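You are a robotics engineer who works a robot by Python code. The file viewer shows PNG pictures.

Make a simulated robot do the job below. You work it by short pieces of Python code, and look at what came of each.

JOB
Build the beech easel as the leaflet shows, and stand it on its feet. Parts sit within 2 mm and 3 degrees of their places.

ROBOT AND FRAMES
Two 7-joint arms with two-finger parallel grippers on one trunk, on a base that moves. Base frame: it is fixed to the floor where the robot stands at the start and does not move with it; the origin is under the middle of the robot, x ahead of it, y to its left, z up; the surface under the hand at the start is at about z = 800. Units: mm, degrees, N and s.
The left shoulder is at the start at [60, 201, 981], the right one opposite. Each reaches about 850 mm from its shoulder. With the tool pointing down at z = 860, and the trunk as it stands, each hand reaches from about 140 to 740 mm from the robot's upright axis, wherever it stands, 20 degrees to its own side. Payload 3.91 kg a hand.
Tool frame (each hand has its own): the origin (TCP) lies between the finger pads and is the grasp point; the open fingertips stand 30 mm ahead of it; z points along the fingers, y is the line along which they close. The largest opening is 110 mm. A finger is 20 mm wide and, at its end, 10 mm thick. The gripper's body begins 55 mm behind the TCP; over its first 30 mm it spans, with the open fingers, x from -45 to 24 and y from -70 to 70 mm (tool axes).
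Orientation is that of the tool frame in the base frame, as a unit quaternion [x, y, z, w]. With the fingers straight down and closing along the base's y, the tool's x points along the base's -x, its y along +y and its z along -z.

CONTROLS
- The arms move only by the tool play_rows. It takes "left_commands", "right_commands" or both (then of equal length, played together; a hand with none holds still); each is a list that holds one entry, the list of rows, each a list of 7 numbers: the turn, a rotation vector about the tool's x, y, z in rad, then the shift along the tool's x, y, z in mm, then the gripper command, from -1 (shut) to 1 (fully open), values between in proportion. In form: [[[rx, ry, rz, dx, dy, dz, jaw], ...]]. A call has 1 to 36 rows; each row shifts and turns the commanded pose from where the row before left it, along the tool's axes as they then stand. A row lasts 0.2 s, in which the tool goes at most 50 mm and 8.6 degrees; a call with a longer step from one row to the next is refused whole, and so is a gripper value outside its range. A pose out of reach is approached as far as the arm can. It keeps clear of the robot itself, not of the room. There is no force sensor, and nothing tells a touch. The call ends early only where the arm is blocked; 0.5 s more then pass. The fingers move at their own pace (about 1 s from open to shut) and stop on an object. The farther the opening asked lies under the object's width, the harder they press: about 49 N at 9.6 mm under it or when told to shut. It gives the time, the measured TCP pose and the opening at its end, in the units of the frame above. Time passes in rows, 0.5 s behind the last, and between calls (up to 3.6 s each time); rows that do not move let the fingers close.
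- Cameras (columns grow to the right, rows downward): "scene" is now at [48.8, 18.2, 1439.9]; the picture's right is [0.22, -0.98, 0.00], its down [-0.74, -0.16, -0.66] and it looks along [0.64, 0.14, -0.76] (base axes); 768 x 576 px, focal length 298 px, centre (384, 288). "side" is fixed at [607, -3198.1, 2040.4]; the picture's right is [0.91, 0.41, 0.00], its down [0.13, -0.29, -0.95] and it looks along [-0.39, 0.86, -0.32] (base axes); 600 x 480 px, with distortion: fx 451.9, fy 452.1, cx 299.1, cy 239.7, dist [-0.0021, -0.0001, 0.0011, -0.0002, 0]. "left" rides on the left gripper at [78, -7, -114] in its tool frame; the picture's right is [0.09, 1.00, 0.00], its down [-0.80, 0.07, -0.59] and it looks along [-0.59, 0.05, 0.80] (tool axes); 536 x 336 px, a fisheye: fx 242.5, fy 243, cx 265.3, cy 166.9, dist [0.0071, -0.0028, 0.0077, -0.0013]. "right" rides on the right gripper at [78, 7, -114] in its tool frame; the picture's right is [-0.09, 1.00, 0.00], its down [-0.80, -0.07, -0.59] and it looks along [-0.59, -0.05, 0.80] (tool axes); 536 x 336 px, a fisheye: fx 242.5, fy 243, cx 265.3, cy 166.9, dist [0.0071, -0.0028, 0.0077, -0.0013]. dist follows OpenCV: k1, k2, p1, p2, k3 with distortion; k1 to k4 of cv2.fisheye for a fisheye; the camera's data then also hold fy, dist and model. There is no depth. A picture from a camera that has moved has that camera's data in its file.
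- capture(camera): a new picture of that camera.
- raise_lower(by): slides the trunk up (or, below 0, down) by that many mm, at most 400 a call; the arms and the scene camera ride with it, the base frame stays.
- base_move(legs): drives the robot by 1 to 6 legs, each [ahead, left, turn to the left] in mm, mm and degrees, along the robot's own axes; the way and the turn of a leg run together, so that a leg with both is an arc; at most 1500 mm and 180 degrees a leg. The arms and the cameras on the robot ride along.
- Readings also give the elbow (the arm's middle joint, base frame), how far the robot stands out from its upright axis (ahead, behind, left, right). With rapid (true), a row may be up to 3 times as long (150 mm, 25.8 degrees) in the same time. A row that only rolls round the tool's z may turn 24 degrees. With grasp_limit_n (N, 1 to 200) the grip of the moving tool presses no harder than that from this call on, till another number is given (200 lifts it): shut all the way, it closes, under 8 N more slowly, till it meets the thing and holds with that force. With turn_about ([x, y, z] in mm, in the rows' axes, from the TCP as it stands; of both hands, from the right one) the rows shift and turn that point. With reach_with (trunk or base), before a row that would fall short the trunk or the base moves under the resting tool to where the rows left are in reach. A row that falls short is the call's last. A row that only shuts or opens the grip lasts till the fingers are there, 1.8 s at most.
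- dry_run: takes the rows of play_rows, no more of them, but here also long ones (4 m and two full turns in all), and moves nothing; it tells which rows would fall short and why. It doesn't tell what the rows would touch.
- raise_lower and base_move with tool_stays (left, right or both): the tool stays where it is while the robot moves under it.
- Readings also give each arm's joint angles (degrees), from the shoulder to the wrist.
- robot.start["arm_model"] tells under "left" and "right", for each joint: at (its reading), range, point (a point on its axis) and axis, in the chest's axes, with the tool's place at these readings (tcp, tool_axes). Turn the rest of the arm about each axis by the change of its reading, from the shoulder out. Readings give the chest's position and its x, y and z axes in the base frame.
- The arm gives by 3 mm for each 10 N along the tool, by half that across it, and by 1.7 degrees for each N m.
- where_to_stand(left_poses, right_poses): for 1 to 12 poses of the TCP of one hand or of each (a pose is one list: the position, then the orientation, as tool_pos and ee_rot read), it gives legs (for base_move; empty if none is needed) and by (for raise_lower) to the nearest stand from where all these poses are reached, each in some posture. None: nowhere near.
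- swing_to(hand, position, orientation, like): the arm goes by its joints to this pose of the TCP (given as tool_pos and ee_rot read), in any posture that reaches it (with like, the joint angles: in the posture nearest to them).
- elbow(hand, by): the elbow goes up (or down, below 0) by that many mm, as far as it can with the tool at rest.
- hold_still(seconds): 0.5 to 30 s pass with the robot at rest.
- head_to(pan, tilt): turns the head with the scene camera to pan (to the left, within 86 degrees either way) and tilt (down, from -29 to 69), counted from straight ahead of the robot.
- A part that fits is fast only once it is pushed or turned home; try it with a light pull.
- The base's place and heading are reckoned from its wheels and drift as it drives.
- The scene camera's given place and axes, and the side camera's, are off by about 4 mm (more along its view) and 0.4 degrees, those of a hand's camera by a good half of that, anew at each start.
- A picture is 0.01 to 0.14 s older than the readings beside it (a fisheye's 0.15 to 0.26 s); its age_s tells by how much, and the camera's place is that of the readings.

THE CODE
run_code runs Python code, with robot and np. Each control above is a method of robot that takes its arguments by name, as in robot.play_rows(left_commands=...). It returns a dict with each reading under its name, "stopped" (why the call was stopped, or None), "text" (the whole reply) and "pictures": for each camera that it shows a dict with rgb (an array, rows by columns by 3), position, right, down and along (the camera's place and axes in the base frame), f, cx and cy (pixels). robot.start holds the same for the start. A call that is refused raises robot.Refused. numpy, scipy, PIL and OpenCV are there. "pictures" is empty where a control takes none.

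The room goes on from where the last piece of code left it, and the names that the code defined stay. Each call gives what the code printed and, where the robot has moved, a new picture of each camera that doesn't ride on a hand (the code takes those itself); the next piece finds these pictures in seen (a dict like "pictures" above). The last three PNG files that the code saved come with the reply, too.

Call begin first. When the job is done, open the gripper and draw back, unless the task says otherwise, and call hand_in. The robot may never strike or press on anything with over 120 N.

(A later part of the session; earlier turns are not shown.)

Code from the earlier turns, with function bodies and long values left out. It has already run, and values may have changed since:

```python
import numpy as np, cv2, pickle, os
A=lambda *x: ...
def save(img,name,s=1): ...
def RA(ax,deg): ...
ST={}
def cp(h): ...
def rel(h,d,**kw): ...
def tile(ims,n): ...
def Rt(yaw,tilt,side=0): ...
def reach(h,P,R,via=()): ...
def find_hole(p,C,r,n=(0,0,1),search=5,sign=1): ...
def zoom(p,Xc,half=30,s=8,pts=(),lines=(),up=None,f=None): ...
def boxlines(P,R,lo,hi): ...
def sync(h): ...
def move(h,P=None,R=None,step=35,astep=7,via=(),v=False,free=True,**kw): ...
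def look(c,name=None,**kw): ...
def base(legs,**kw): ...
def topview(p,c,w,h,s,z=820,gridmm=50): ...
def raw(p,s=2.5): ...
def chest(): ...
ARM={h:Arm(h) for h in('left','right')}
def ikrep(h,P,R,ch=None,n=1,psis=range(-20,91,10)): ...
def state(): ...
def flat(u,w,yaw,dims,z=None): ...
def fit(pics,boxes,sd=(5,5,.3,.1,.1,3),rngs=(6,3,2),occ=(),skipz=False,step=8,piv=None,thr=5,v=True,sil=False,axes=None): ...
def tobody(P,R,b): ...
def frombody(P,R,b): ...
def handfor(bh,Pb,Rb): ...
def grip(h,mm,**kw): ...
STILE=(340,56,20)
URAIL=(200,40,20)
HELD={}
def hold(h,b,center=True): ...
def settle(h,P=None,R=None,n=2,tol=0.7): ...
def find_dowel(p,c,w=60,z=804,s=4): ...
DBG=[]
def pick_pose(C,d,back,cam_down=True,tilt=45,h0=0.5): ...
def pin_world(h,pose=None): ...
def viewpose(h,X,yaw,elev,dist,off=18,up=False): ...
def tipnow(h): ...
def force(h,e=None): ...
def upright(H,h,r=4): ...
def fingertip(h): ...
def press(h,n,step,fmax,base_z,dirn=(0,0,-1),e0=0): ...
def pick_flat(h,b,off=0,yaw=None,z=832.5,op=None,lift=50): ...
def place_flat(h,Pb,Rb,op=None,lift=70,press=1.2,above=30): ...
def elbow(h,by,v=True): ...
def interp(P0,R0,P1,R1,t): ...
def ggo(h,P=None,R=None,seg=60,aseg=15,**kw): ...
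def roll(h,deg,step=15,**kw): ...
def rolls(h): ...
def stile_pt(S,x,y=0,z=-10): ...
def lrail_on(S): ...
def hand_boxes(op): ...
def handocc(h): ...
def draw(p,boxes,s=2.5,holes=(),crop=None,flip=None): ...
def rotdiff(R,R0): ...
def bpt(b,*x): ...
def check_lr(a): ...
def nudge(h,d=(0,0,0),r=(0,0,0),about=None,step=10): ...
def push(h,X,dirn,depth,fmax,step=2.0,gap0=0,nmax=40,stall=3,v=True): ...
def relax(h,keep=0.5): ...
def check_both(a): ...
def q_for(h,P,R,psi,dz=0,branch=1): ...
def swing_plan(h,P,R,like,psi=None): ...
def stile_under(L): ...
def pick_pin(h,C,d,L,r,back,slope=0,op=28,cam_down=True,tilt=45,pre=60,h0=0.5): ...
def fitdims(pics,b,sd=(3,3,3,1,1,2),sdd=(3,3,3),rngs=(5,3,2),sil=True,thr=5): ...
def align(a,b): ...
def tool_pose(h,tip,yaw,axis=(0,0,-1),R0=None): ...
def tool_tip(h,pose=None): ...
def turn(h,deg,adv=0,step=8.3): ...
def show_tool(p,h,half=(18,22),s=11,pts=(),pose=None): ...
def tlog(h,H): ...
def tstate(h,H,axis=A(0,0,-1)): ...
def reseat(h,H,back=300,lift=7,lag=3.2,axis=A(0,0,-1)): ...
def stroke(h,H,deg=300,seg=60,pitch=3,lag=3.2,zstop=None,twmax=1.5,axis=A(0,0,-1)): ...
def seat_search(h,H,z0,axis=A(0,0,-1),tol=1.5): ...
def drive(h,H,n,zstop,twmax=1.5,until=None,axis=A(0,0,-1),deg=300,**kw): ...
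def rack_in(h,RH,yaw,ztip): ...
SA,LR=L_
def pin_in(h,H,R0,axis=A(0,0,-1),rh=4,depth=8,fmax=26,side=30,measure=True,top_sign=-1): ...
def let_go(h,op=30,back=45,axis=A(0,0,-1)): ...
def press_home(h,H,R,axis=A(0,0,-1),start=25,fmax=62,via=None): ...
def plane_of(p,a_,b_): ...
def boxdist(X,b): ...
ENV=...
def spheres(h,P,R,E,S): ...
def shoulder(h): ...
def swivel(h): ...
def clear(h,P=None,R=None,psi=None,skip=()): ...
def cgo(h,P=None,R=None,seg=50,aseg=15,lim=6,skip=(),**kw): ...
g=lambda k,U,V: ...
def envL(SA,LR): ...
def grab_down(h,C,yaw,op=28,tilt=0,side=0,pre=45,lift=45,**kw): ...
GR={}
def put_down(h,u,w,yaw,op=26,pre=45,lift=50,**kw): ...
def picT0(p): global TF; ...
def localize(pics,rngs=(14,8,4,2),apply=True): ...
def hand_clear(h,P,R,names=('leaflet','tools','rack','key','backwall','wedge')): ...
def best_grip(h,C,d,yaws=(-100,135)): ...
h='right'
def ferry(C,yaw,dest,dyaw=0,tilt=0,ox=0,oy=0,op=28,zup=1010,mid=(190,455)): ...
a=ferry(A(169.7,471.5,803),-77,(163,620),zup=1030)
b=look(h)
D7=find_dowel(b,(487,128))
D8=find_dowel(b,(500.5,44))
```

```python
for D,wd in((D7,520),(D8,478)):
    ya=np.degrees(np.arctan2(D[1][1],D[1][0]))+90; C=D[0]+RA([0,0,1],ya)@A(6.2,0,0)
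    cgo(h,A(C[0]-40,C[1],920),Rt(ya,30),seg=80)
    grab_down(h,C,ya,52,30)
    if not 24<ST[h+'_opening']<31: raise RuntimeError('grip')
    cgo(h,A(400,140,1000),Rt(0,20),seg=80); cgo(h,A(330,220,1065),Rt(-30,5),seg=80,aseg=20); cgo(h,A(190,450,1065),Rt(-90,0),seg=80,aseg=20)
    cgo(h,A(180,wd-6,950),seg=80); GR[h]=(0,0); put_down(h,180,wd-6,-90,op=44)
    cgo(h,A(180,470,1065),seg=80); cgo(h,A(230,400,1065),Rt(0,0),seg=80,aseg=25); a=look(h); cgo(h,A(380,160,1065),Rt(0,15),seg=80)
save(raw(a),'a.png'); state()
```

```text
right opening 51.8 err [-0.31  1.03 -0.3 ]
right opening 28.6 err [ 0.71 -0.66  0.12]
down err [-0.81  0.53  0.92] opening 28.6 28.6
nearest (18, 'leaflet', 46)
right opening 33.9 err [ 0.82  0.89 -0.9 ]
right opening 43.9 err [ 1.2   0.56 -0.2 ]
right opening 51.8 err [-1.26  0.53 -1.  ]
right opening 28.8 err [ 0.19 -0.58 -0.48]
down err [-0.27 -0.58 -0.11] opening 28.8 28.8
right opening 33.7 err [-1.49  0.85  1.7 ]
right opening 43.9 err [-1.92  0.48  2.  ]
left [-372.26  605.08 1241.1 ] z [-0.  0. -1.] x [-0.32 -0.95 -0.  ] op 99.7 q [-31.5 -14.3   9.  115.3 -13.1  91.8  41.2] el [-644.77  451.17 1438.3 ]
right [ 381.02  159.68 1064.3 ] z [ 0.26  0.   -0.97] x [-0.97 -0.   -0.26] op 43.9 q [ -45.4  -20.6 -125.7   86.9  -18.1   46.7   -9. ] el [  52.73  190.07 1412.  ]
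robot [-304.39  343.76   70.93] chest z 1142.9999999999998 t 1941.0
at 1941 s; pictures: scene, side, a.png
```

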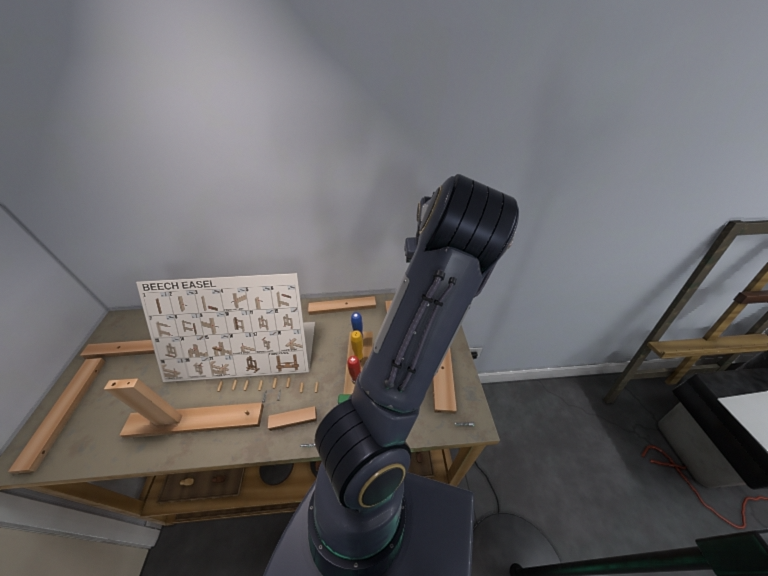

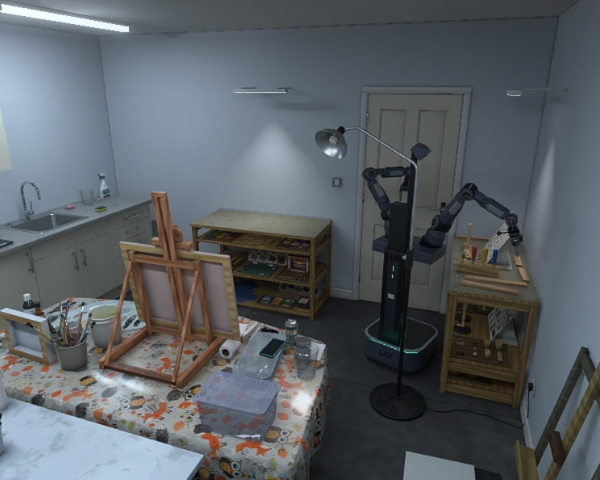

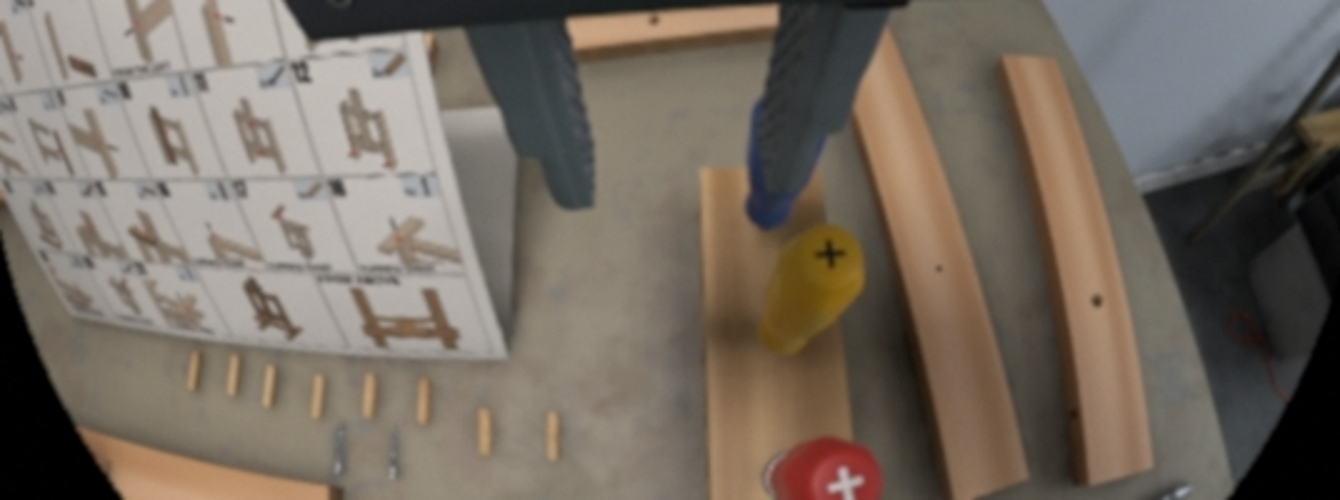

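```python
grip(h,100)
cgo(h,A(400,170,1000),Rt(0,0),seg=80); settle(h,n=1); m1=look(h)
cgo(h,A(270,160,1010),Rt(0,0),seg=80); settle(h,n=1); m2=look(h)
cgo(h,A(130,160,1010),Rt(0,0),seg=80); settle(h,n=1); m3=look(h)
save(tile([topview(m,(270,160),320,560,1.6,z=820) for m in(m1,m2,m3)],3),'a.png')
cgo(h,A(130,200,1070),seg=80); cgo(h,A(170,600,1070),Rt(0,15),seg=80); settle(h,n=1); a1=look(h)
cgo(h,A(150,700,1090),Rt(0,25),seg=80); settle(h,n=1); a2=look(h)
bb=localize([a1,a2],apply=False); save(tile([draw(a1,[bb,SA,LR],2),draw(a2,[bb,SA,LR],2)],1),'b.png'); state()
```

```text
right opening 100.1 err [ 0.8 -0.6 -0.8]
right cmd [ 130.  160. 1010.] err [-3.42  0.79  1.3 ] [-0.12 -0.23  0.27] open 100.1
right cmd [ 130.  200. 1070.] err [ 3.2  -1.67 -1.  ] [-0.11  0.23 -0.3 ] open 100.1
fit d [-0.36 -0.24 -0.07 -0.01  0.   -0.02] n 288 med px 0.12 sd [0.08 0.11 0.06 0.02 0.02 0.04] -> P [302.21 714.46 935.75] yaw -89.92
left [-373.02  607.24 1239.5 ] z [ 0.  0. -1.] x [-0.32 -0.95 -0.  ] op 99.7 q [-31.5 -14.3   8.9 115.5 -13.1  91.6  41.2] el [-643.26  454.08 1436.8 ]
right [ 148.78  698.95 1090.2 ] z [ 0.42 -0.   -0.91] x [-0.91 -0.   -0.42] op 100.1 q [ 14.7  25.3  22.5 100.1 -60.7  67.3 105.7] el [  80.56  422.11 1419.4 ]
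robot [-304.39  343.76   70.93] chest z 1143.3999999999999 t 1967.5
at 1968 s; pictures: scene, side, a.png, b.png
```

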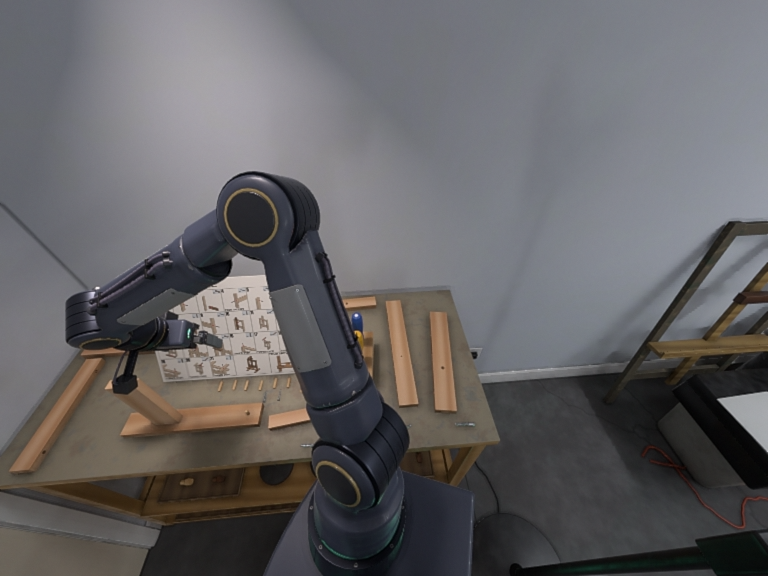

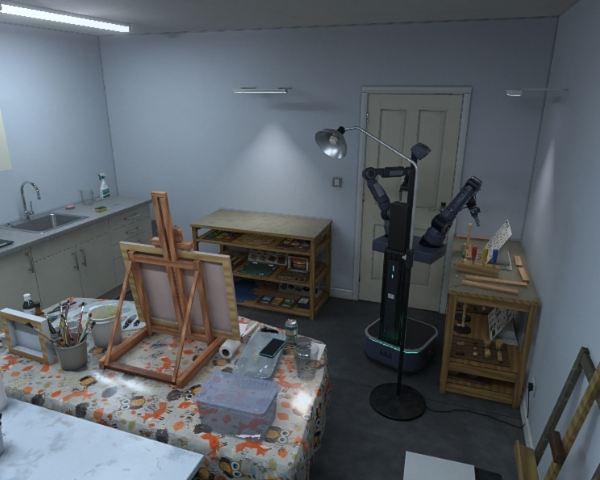

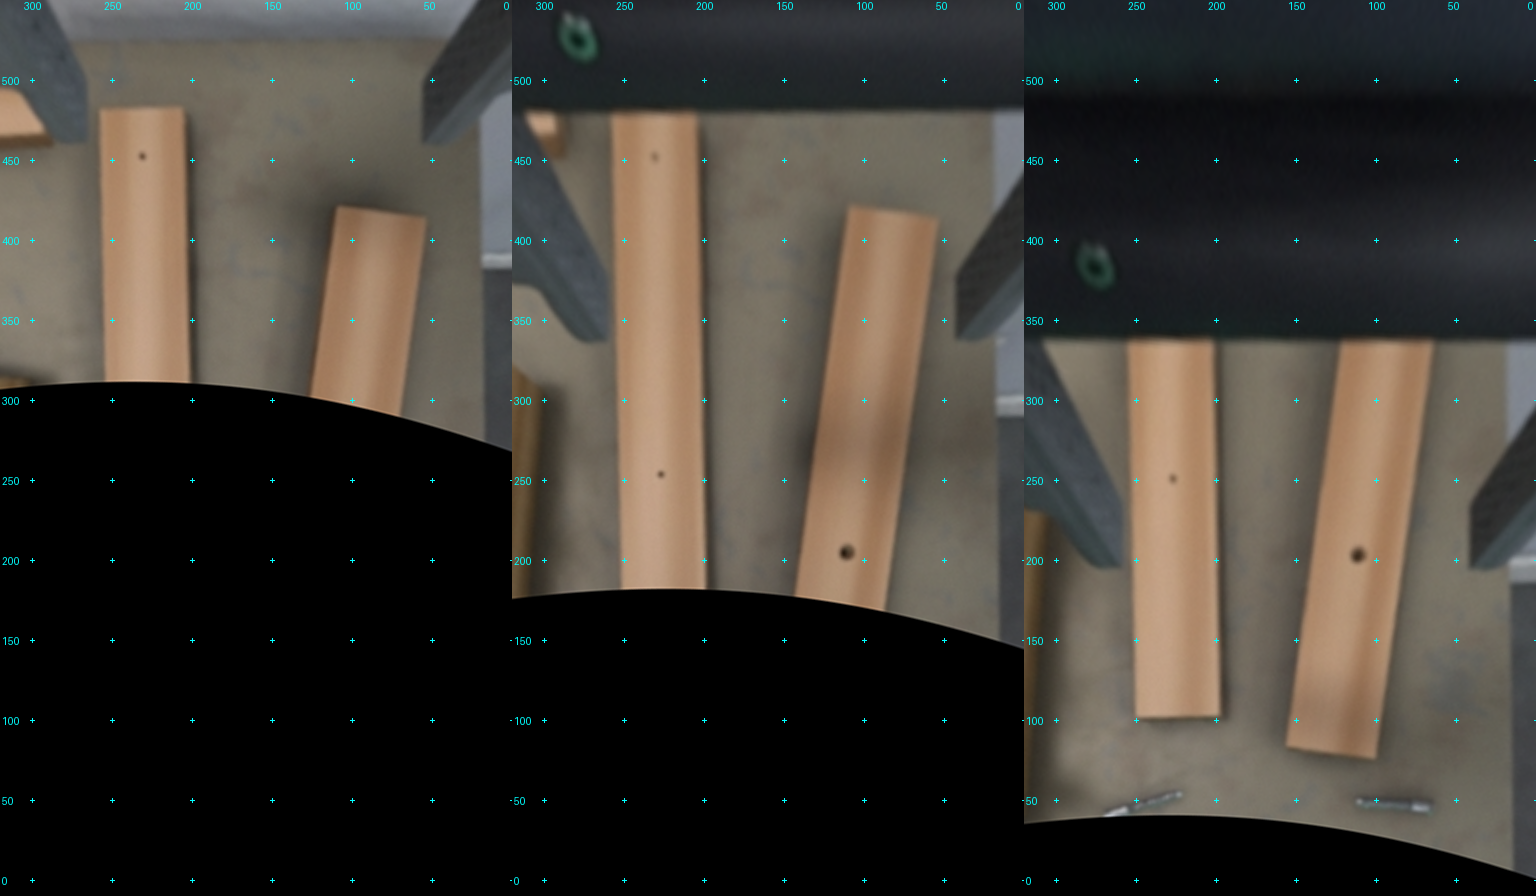

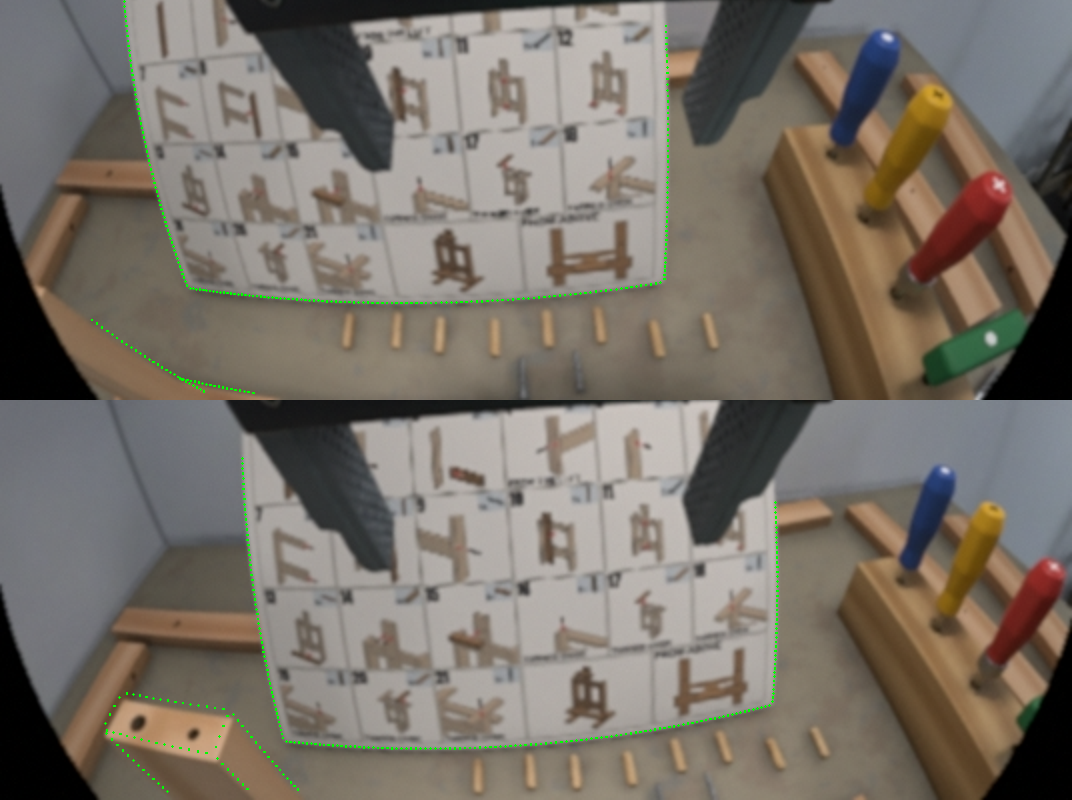

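```python
MA=fitdims([m1,m2,m3],flat(292,227,181,(380,52,18)),sd=(3,3,.8,.1,.1,2),sdd=(4,4,3),sil=False)
SB=fit([m1,m2,m3],flat(250,104,-7.5,STILE),skipz=True)
for z in(814,816,818,820):
    print(z,[find_hole(m,A(u,w,z),2.2)[0][:2].round(1) for m,u,w in((m1,452,231),(m2,452,231),(m2,253,227),(m3,252,227))])
cgo(h,A(200,560,1090),Rt(0,10),seg=80); cgo(h,A(400,430,1080),Rt(20,5),seg=80); cgo(h,A(450,440,1000),Rt(70,25),seg=80); settle(h,n=1); u1=look(h)
cgo(h,A(460,500,910),Rt(80,45),seg=60); settle(h,n=1); u2=look(h)
save(tile([raw(u1,2),raw(u2,2)],1),'b.png'); save(tile([topview(u,(470,640),360,160,3,z=820) for u in(u1,u2)],1),'a.png'); state()
```

```text
fitdims [  4.09   2.78   0.16  -0.    -0.01   0.16   3.74   1.98 -16.1 ] dims [383.74  53.98   1.9 ] P [296.09 229.78 809.16] yaw -178.8 med 0.07
fit d [-0.67  0.88  0.17 -0.03 -0.02 -0.4 ] n 103 med px 0.07 sd [0.28 0.13 0.3  0.1  0.1  0.05] -> P [249.33 104.88 810.17] yaw -7.90
814 [array([455.2, 232.4]), array([457.5, 232.1]), array([254.9, 228.4]), array([255.1, 228.4])]
816 [array([454.3, 232.1]), array([455.8, 231.7]), array([254.5, 228. ]), array([253.9, 228. ])]
818 [array([453.4, 231.7]), array([454.1, 231.3]), array([254.1, 227.6]), array([252.5, 227.6])]
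820 [array([452.5, 231.4]), array([452.4, 230.9]), array([253.7, 227.3]), array([251.2, 227.2])]
nearest (12, 'leaflet', 45)
right cmd [ 412.5  432.5 1060. ] err [ 1.01  3.4  -0.  ] [-0.08  0.    0.12] open 100.1
nearest (13, 'leaflet', 45)
nearest (23, 'backwall', 42)
left [-372.18  606.28 1241.5 ] z [-0.  0. -1.] x [-0.32 -0.95 -0.  ] op 99.7 q [-31.5 -14.3   8.9 115.3 -13.1  91.9  41.2] el [-644.28  448.03 1435.2 ]
right [460.06 500.03 910.8 ] z [ 0.13  0.7  -0.71] x [-0.12 -0.7  -0.71] op 100.1 q [ 92.5  56.1  47.5  69.2   0.4  38.3 -88.5] el [ 208.06  216.79 1225.  ]
robot [-304.39  343.76   70.93] chest z 1142.4999999999998 t 1983.2
at 1983 s; pictures: scene, side, b.png, a.png
```

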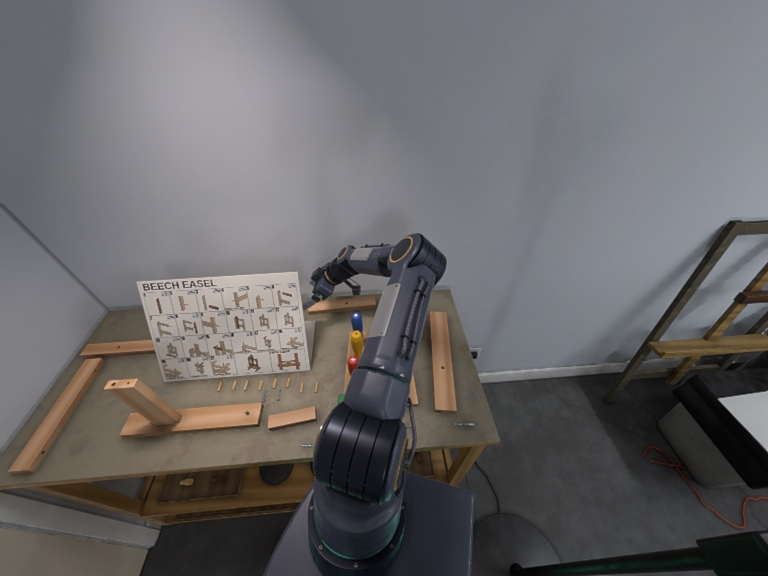

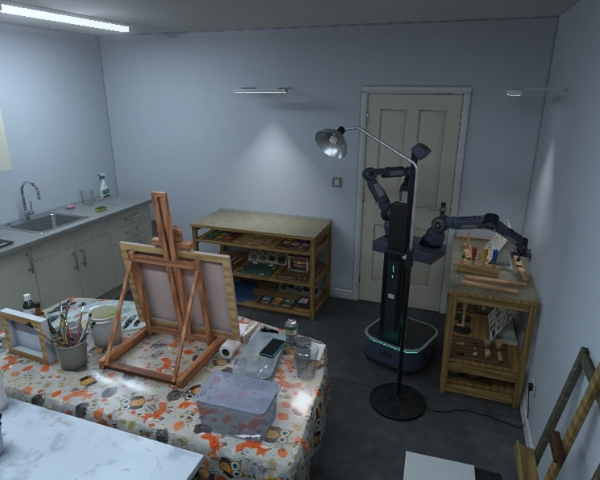

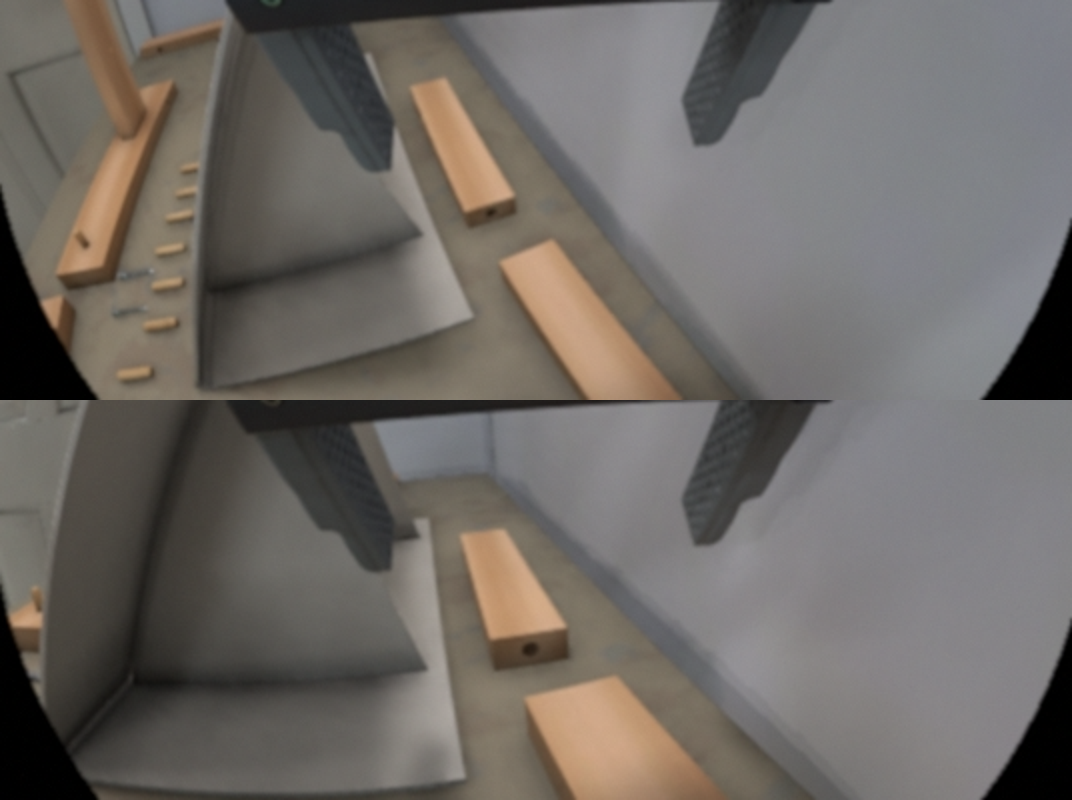

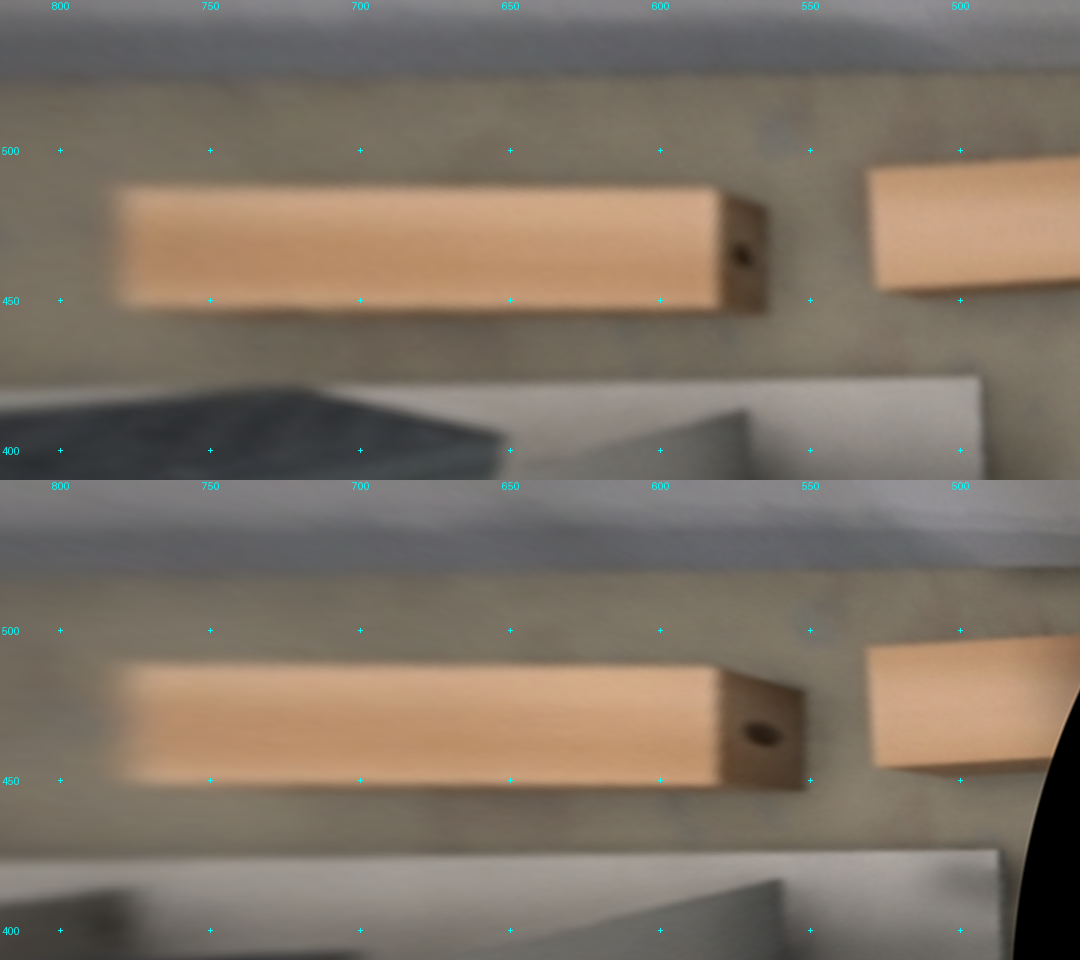

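```python
MAST=(380,52,18); MA=fit([m1,m2,m3],flat(293,227.5,181.1,MAST),skipz=True)
UR=fit([u1,u2],flat(468,680,90,URAIL),skipz=True)
d=UR[1][:,0]; Pg,Rg=pick_pose(bpt(UR,-100,0,0),d,-18,h0=1.5)
bh=tobody(Pg,Rg,UR); print(Pg,bh[0]); print(reach(h,Pg,Rg),clear(h,Pg,Rg,skip=()))
def urail_on(S):
    x=S[1][:,2]; z=S[1][:,1]; return stile_pt(S,140,0,-110),np.stack([x,np.cross(z,x),z],1)
Pu,Ru=urail_on(SA); P,R=handfor(bh,Pu,Ru); print(Pu,Ru,P,R[:,2],R[:,0])
for dz in(0,-100,-200):
    C,Rc=chest(); print(dz,ikrep(h,P,R,(C+A(0,0,dz),Rc),n=3,psis=range(-20,81,20)))
```

```text
fit d [ 0.12  1.05  0.11  0.   -0.1   0.05] n 91 med px 0.07 sd [0.23 0.12 0.3  0.1  0.1  0.05] -> P [293.12 228.55 809.11] yaw -178.85
fit d [-0.26  0.11  0.09 -0.13 -0.   -0.14] n 75 med px 0.22 sd [0.17 0.54 0.26 0.09 0.1  0.12] -> P [467.74 680.11 810.09] yaw 89.86
[467.5  583.97 829.74] [-54.09   0.    81.88]
(True, 'every row is in reach') [(-8, 'wedge', 45), (15, 'backwall', 18), (41, 'tools', 11)]
[110.82 649.98 920.49] [[-0.    0.01 -1.  ]
 [-0.   -1.   -0.01]
 [-1.    0.    0.  ]] [  91.59  650.11 1016.71] [ 0.7   0.   -0.71] [0.71 0.01 0.7 ]
0 r m31 psi-20 [-56  51 -56 121 130 -33 126] el[-167  513 1419] | r m31 psi-20 [-56  51 -56 121 -50  33 -54] el[-167  513 1419] | r m31 psi0 [-39  39 -32 121 111 -48 140] el[ -71  500 1436]
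-100 r m35 psi-20 [-72  41 -71 117 -37  45 -78] el[-175  436 1354] | r m35 psi0 [-57  27 -48 117 124 -57 118] el[ -82  418 1369] | r m35 psi0 [-57  27 -48 117 -56  57 -62] el[ -82  418 1369]
-200 r m45 psi0 [-76  22 -65 107 -48  70 -79] el[ -89  363 1279] | r m45 psi-20 [-84  37 -85 107 -31  59 -93] el[-176  383 1266] | r m33 psi-20 [ 96 -37  95 107 -31  59 -93] el[-176  383 1266]
at 1983 s; pictures: scene, side
```

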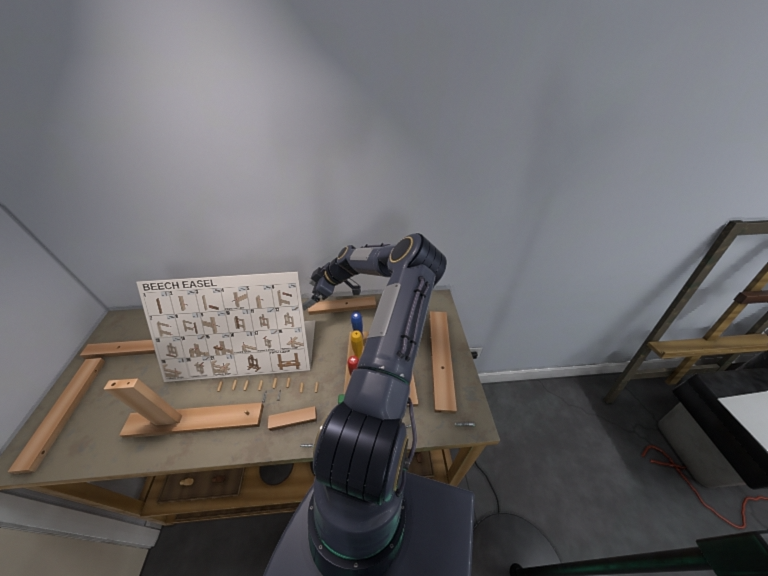

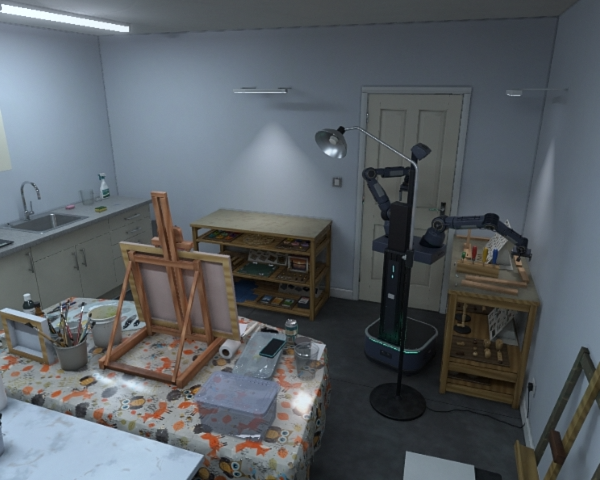

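```python
ENV['wedge']=[A(0,0,0),np.eye(3),A(300,590,800),A(421,850,900)]
grip(h,55)
Pg,Rg=pick_pose(bpt(UR,-100,0,0),d,-18,tilt=40,h0=1.5); print(Pg,clear(h,Pg,Rg))
cgo(h,Pg-Rg[:,2]*55,Rg); settle(h,n=1); a=look(h)
UR=fit([a],UR,sd=(2,2,.1,.1,.1,1),skipz=True); Pg,Rg=pick_pose(bpt(UR,-100,0,0),UR[1][:,0],-18,tilt=40,h0=1.5)
cgo(h,Pg,Rg,step=12,lim=3); settle(h,n=1,tol=1.2); grip(h,0); hold(h,UR)
rel(h,(0,0,35),step=12); b=look(h)
cgo(h,cp(h)+A(0,-110,25)); cgo(h,cp(h)+A(-5,0,120))
save(tile([draw(a,[UR],2),draw(b,[frombody(b['P'],b['R'],HELD[h])],2)],1),'a.png'); state()
```

```text
right opening 54.3 err [-1.1  -0.89 -1.1 ]
[467.51 586.49 830.87] [(4, 'wedge', 45), (15, 'backwall', 18), (46, 'leaflet', 13)]
nearest (17, 'backwall', 20)
fit d [ 0.56  1.56 -0.52  0.02  0.01  0.01] n 62 med px 0.24 sd [0.09 0.53 0.19 0.08 0.1  0.08] -> P [468.3  681.68 809.57] yaw 89.86
nearest (5, 'wedge', 46)
right opening 39.3 err [ 1.52  0.33 -0.88]
in hand [-58.75  -0.    76.3 ] y was 1.33
nearest (14, 'backwall', 18)
nearest (18, 'backwall', 18)
left [-372.08  606.27 1241.4 ] z [-0.  0. -1.] x [-0.32 -0.95 -0.  ] op 99.7 q [-31.5 -14.3   9.  115.3 -13.1  91.9  41.3] el [-646.35  452.99 1435.1 ]
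right [ 462.95  476.67 1008.9 ] z [ 0.01  0.64 -0.77] x [-0.   -0.77 -0.64] op 39.3 q [ 90.5  45.1  45.2  62.7  -0.1  58.1 -87.3] el [ 193.46  233.24 1284.1 ]
robot [-304.39  343.76   70.93] chest z 1143.0999999999997 t 1998.7
at 1999 s; pictures: scene, side, a.png
```

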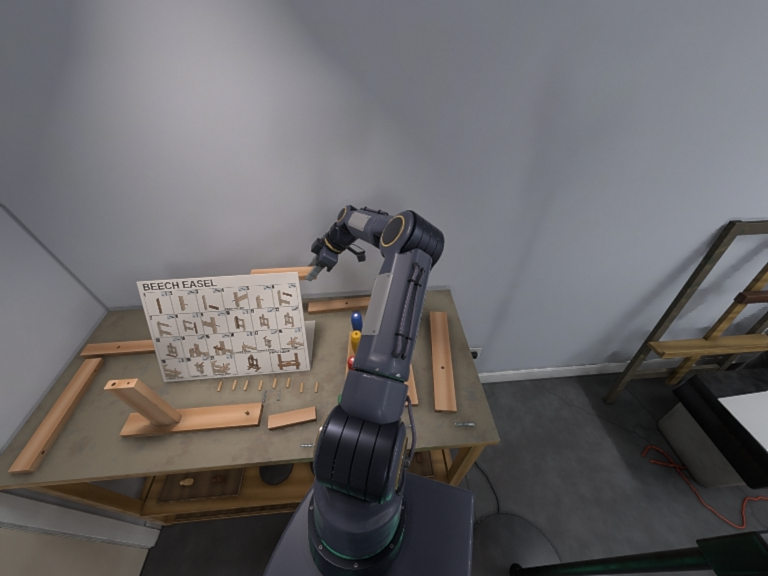

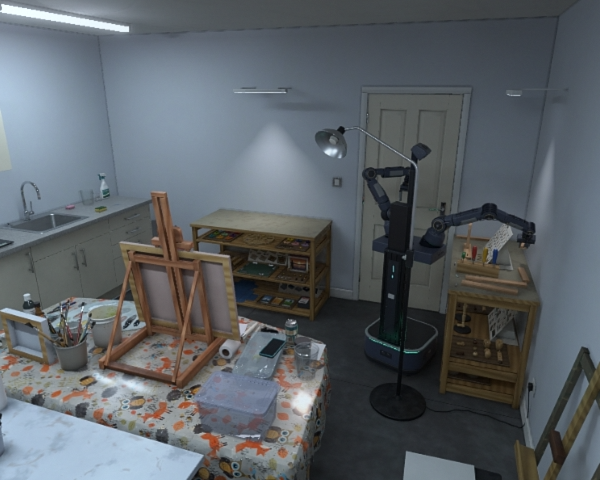

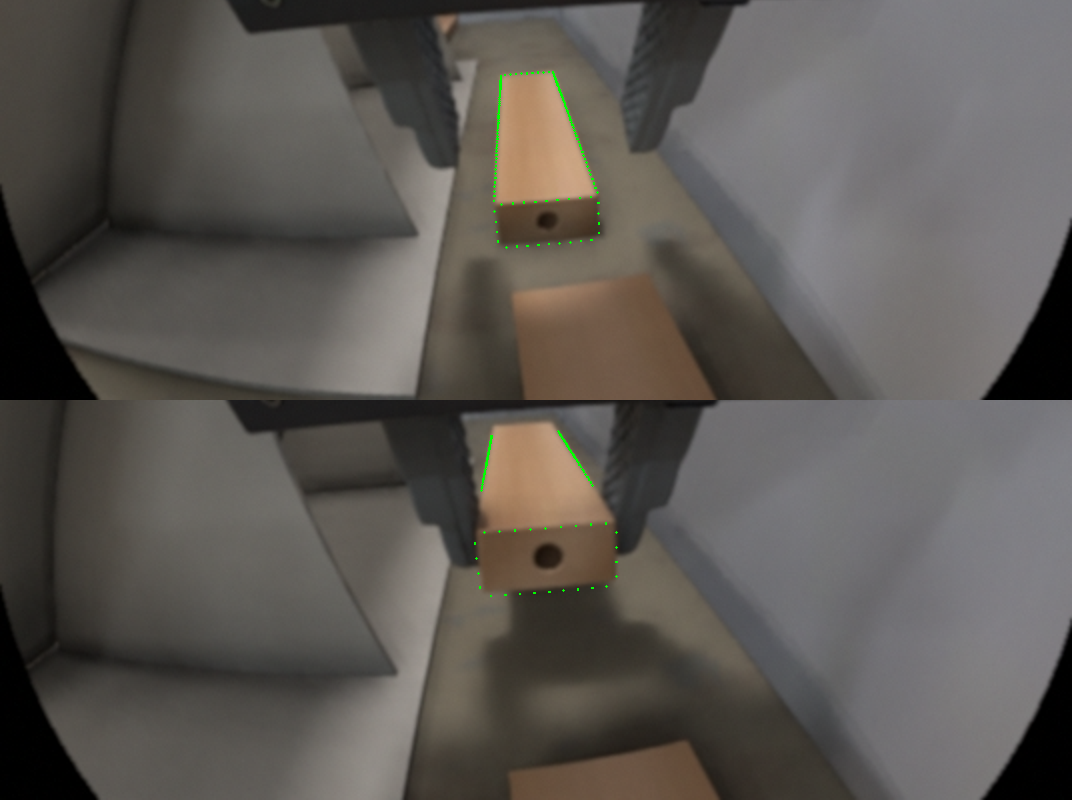

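```python
cgo(h,A(450,477,1130)); cgo(h,A(170,540,1130),seg=80); state()
Pu,Ru=urail_on(SA); P,R=handfor(HELD[h],Pu,Ru)
print(reach(h,P+A(0,0,80),R))
cgo(h,P+A(0,0,80),R,seg=60,aseg=15); state()
cgo(h,P+A(0,0,32),R,step=15); settle(h,n=1); a=look(h)
save(draw(a,[frombody(a['P'],a['R'],HELD[h]),SA,LR],2.5),'a.png')
```

```text
nearest (23, 'backwall', 21)
left [-373.16  606.65 1240.8 ] z [-0.  0. -1.] x [-0.32 -0.95 -0.  ] op 99.7 q [-31.5 -14.2   9.  115.3 -13.1  91.8  41.2] el [-646.35  452.99 1435.1 ]
right [ 170.04  538.59 1130.3 ] z [-0.    0.64 -0.77] x [ 0.   -0.77 -0.64] op 39.3 q [ 103.7  -17.6   46.1  123.2   52.8   54.5 -108.9] el [ -69.93  353.86 1480.  ]
robot [-304.39  343.76   70.93] chest z 1143.0999999999997 t 2005.5
(True, 'every row is in reach')
left [-373.56  606.58 1240.6 ] z [ 0.  0. -1.] x [-0.32 -0.95 -0.  ] op 99.7 q [-31.5 -14.2   9.  115.4 -13.1  91.7  41.2] el [-643.67  449.59 1435.3 ]
right [  90.17  650.29 1095.3 ] z [ 0.76 -0.   -0.65] x [0.65 0.01 0.76] op 39.3 q [ 104.9  -71.8   90.6  119.9   10.    32.2 -114.5] el [-308.    496.88 1347.  ]
robot [-304.39  343.76   70.93] chest z 1143.9999999999998 t 2014.3
at 2018 s; pictures: scene, side, a.png
```

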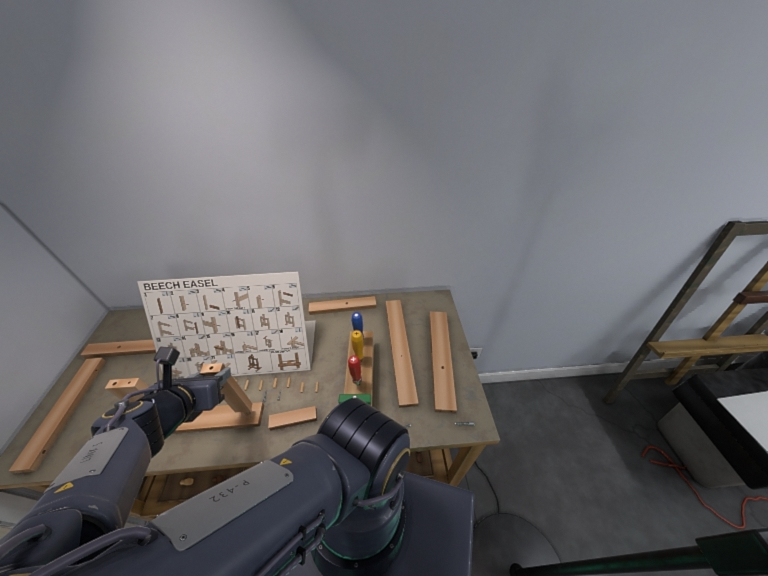

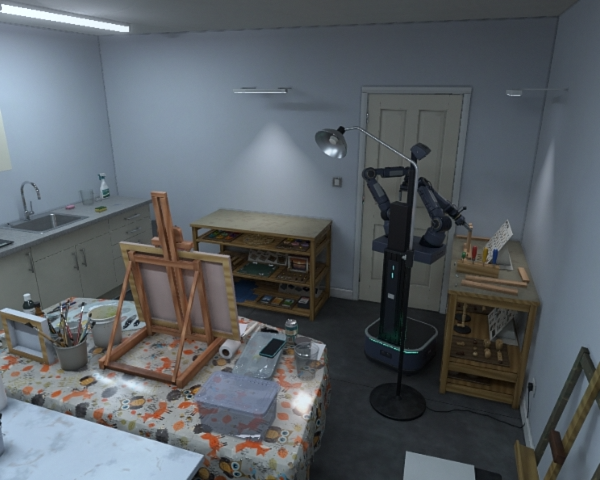

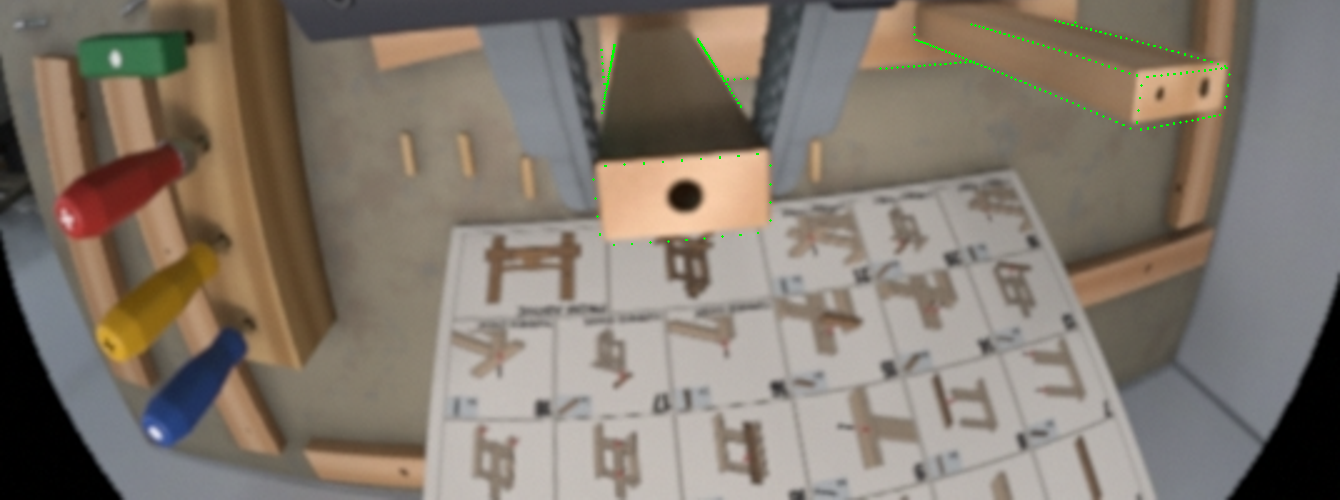

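```python
elbow(h,80)
P0=cp(h)
move(h,P0+A(28,0,0),step=12); settle(h,n=1); a2=look(h)
move(h,P0+A(-45,0,0),step=12); settle(h,n=1); a3=look(h)
bs=[frombody(p['P'],p['R'],HELD[h]) for p in(a,a2,a3)]
b2=fit([a2],bs[1],sd=(1,1,1,.5,.5,.5),rngs=(3,2),thr=3,step=4)
for p,b_ in zip((a,a2,a3),bs): S2=fit([p],SA,sd=(3,3,.05,.05,.05,1),skipz=True,occ=[b_,LR],step=5); print(stile_pt(S2,140))
Dp=stile_pt(SA,140)
save(tile([zoom(p,Dp,(70,45),5,pts=[Dp,Dp+A(0,0,18),bpt(b_,100,0,0)],lines=boxlines(*b_)) for p,b_ in((a2,bs[1]),(a3,bs[2]))],2),'a.png')
save(tile([draw(a2,[b2,SA,LR],2),draw(a3,[bs[2],SA,LR],2)],1),'b.png'); state()
```

```text
right elbow [-142.71  492.43 1438.2 ]
fit d [ 0.88  0.14 -4.72 -0.31 -0.04  0.03] n 90 med px 0.10 sd [0.17 0.07 0.49 0.07 0.14 0.31] -> P [139.88 649.83 948.4 ] yaw -90.20
fit d [-1.02  7.78 -0.   -0.   -0.    0.23] n 18 med px 0.10 sd [0.21 0.75 0.05 0.05 0.05 0.21] -> P [108.79 797.49 810.14] yaw -89.45
[110.14 657.52 820.49]
numpy/_core/fromnumeric.py:3860: RuntimeWarning: Mean of empty slice.
  return _methods._mean(a, axis=axis, dtype=dtype,
numpy/_core/_methods.py:144: RuntimeWarning: invalid value encountered in scalar divide
  ret = ret.dtype.type(ret / rcount)
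fit d [0. 0. 0. 0. 0. 0.] n 0 med px nan sd [3.   3.   0.05 0.05 0.05 1.  ] -> P [109.81 789.71 810.14] yaw -89.68
[110.6  649.73 820.49]
fit d [-1.23 -0.07 -0.   -0.01 -0.01  0.31] n 63 med px 0.27 sd [0.15 0.37 0.05 0.05 0.05 0.09] -> P [108.57 789.64 810.14] yaw -89.37
[110.13 649.68 820.51]
left [-373.19  607.65 1240.6 ] z [ 0.  0. -1.] x [-0.32 -0.95 -0.  ] op 99.7 q [-31.5 -14.3   9.  115.4 -13.1  91.8  41.2] el [-645.22  451.91 1435.1 ]
right [  45.66  651.67 1045.3 ] z [ 0.76  0.   -0.65] x [0.65 0.   0.76] op 39.3 q [112.2 -52.6 122.4 121.8 -43.3  40.2 -54.5] el [-213.45  482.7  1420.9 ]
robot [-304.39  343.76   70.93] chest z 1142.7999999999997 t 2025.8
at 2026 s; pictures: scene, side, a.png, b.png
```

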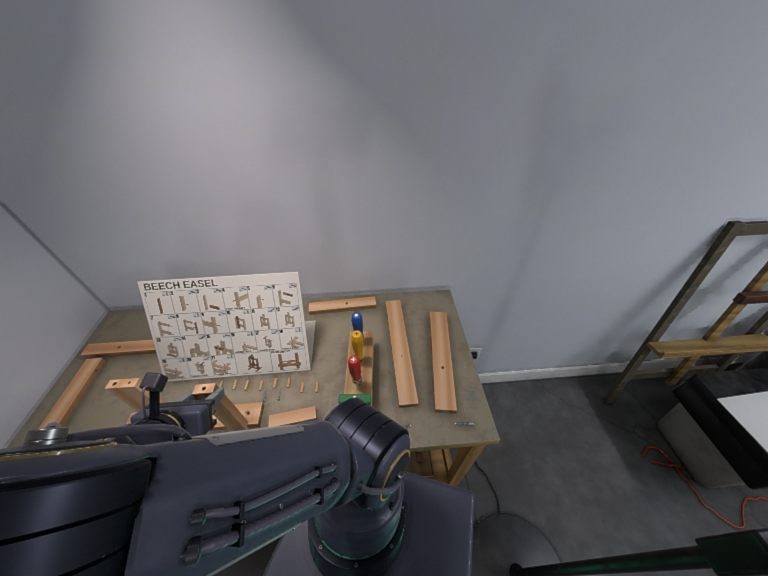

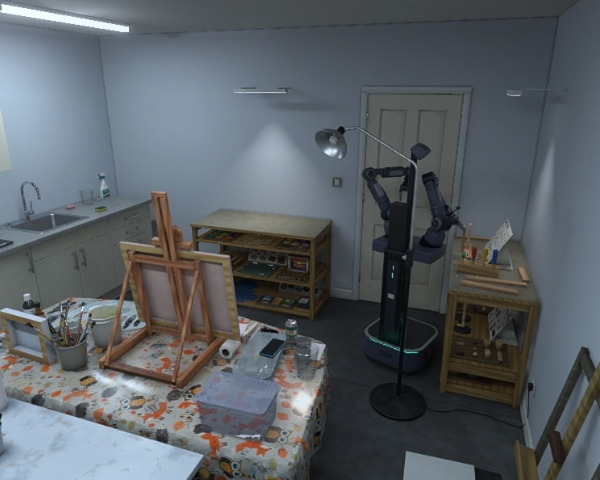

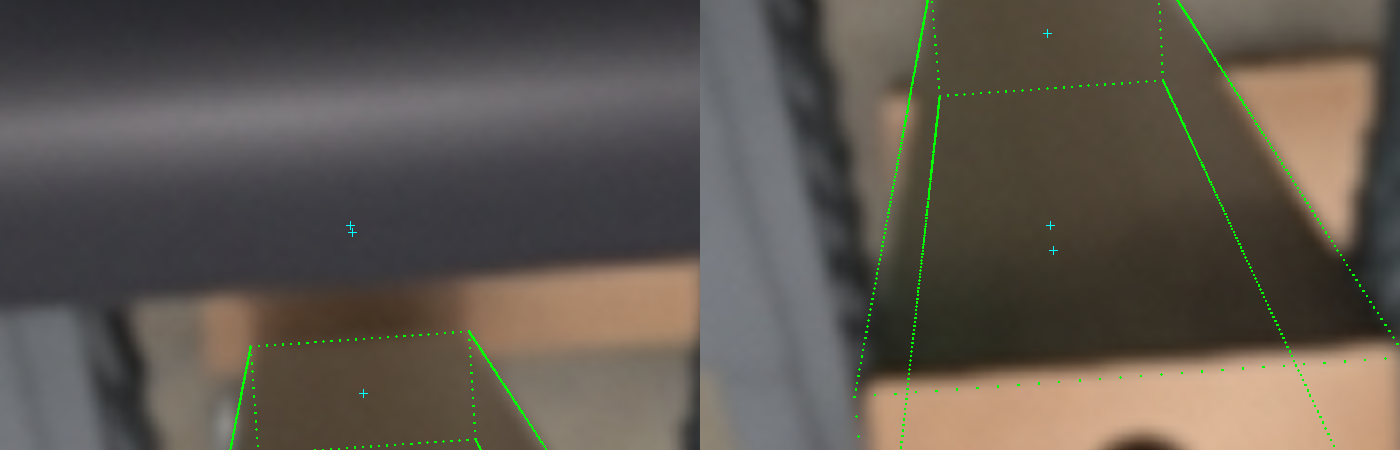

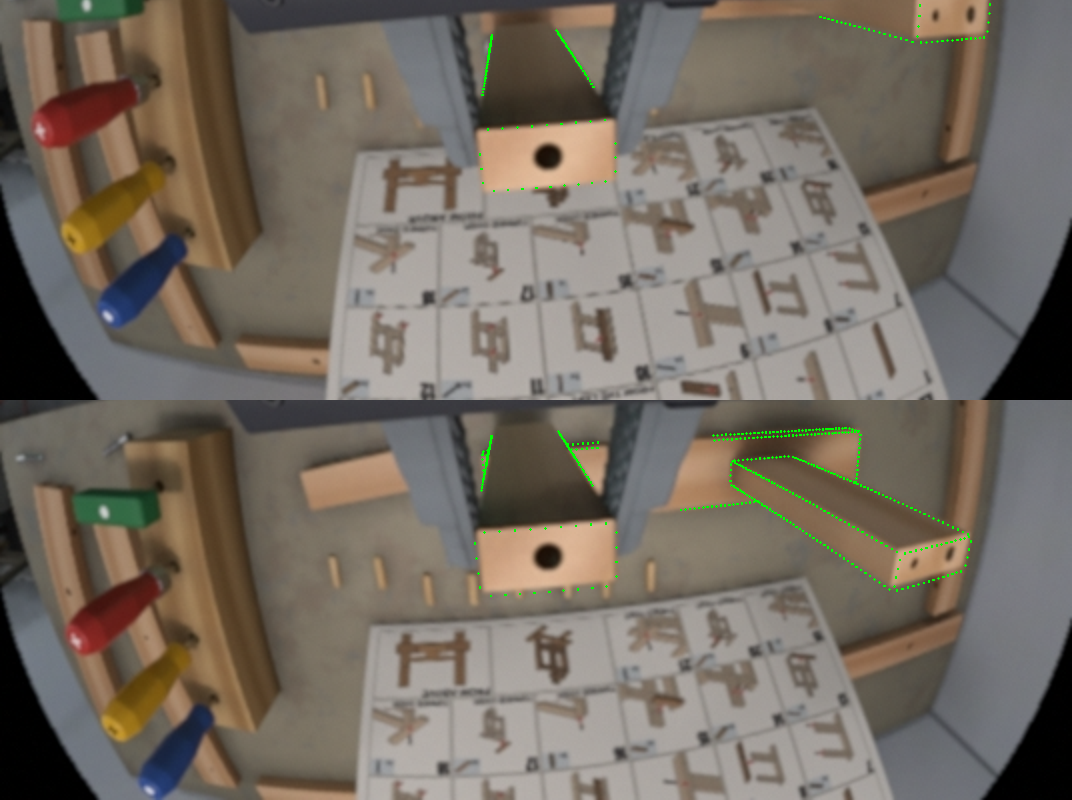

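```python
move(h,P0+A(0,0,0),step=12); settle(h,n=1)
g_='left'; sync(g_)
for yaw in(0,15,30):
    Pv,Rv=viewpose(g_,A(110,650,840),yaw,22,250); print(yaw,Pv,ikrep(g_,Pv,Rv,psis=[0,20,40,60]),reach(g_,Pv,Rv,via=[(A(-200,800,1080),Rt(40,25))]))
print(shoulder('left'),ST['right_elbow'])
```

```text
0 [ 13.74 658.95 918.25] l m46 psi0 [-49  68 -16 106 -44 -33  19] el[-238  604 1342] (True, 'every row is in reach')
15 [ 14.7  633.73 918.25] l m42 psi0 [-57  69 -13 110  -8 -33   3] el[-223  561 1348] (True, 'every row is in reach')
30 [ 22.16 609.62 918.25] l m43 psi0 [-66  71 -10 109  28 -34 -11] el[-209  515 1347] (True, 'every row is in reach')
[-474.37  467.31 1143.14] [-196.89  501.8  1419.4 ]
at 2028 s; pictures: scene, side
```

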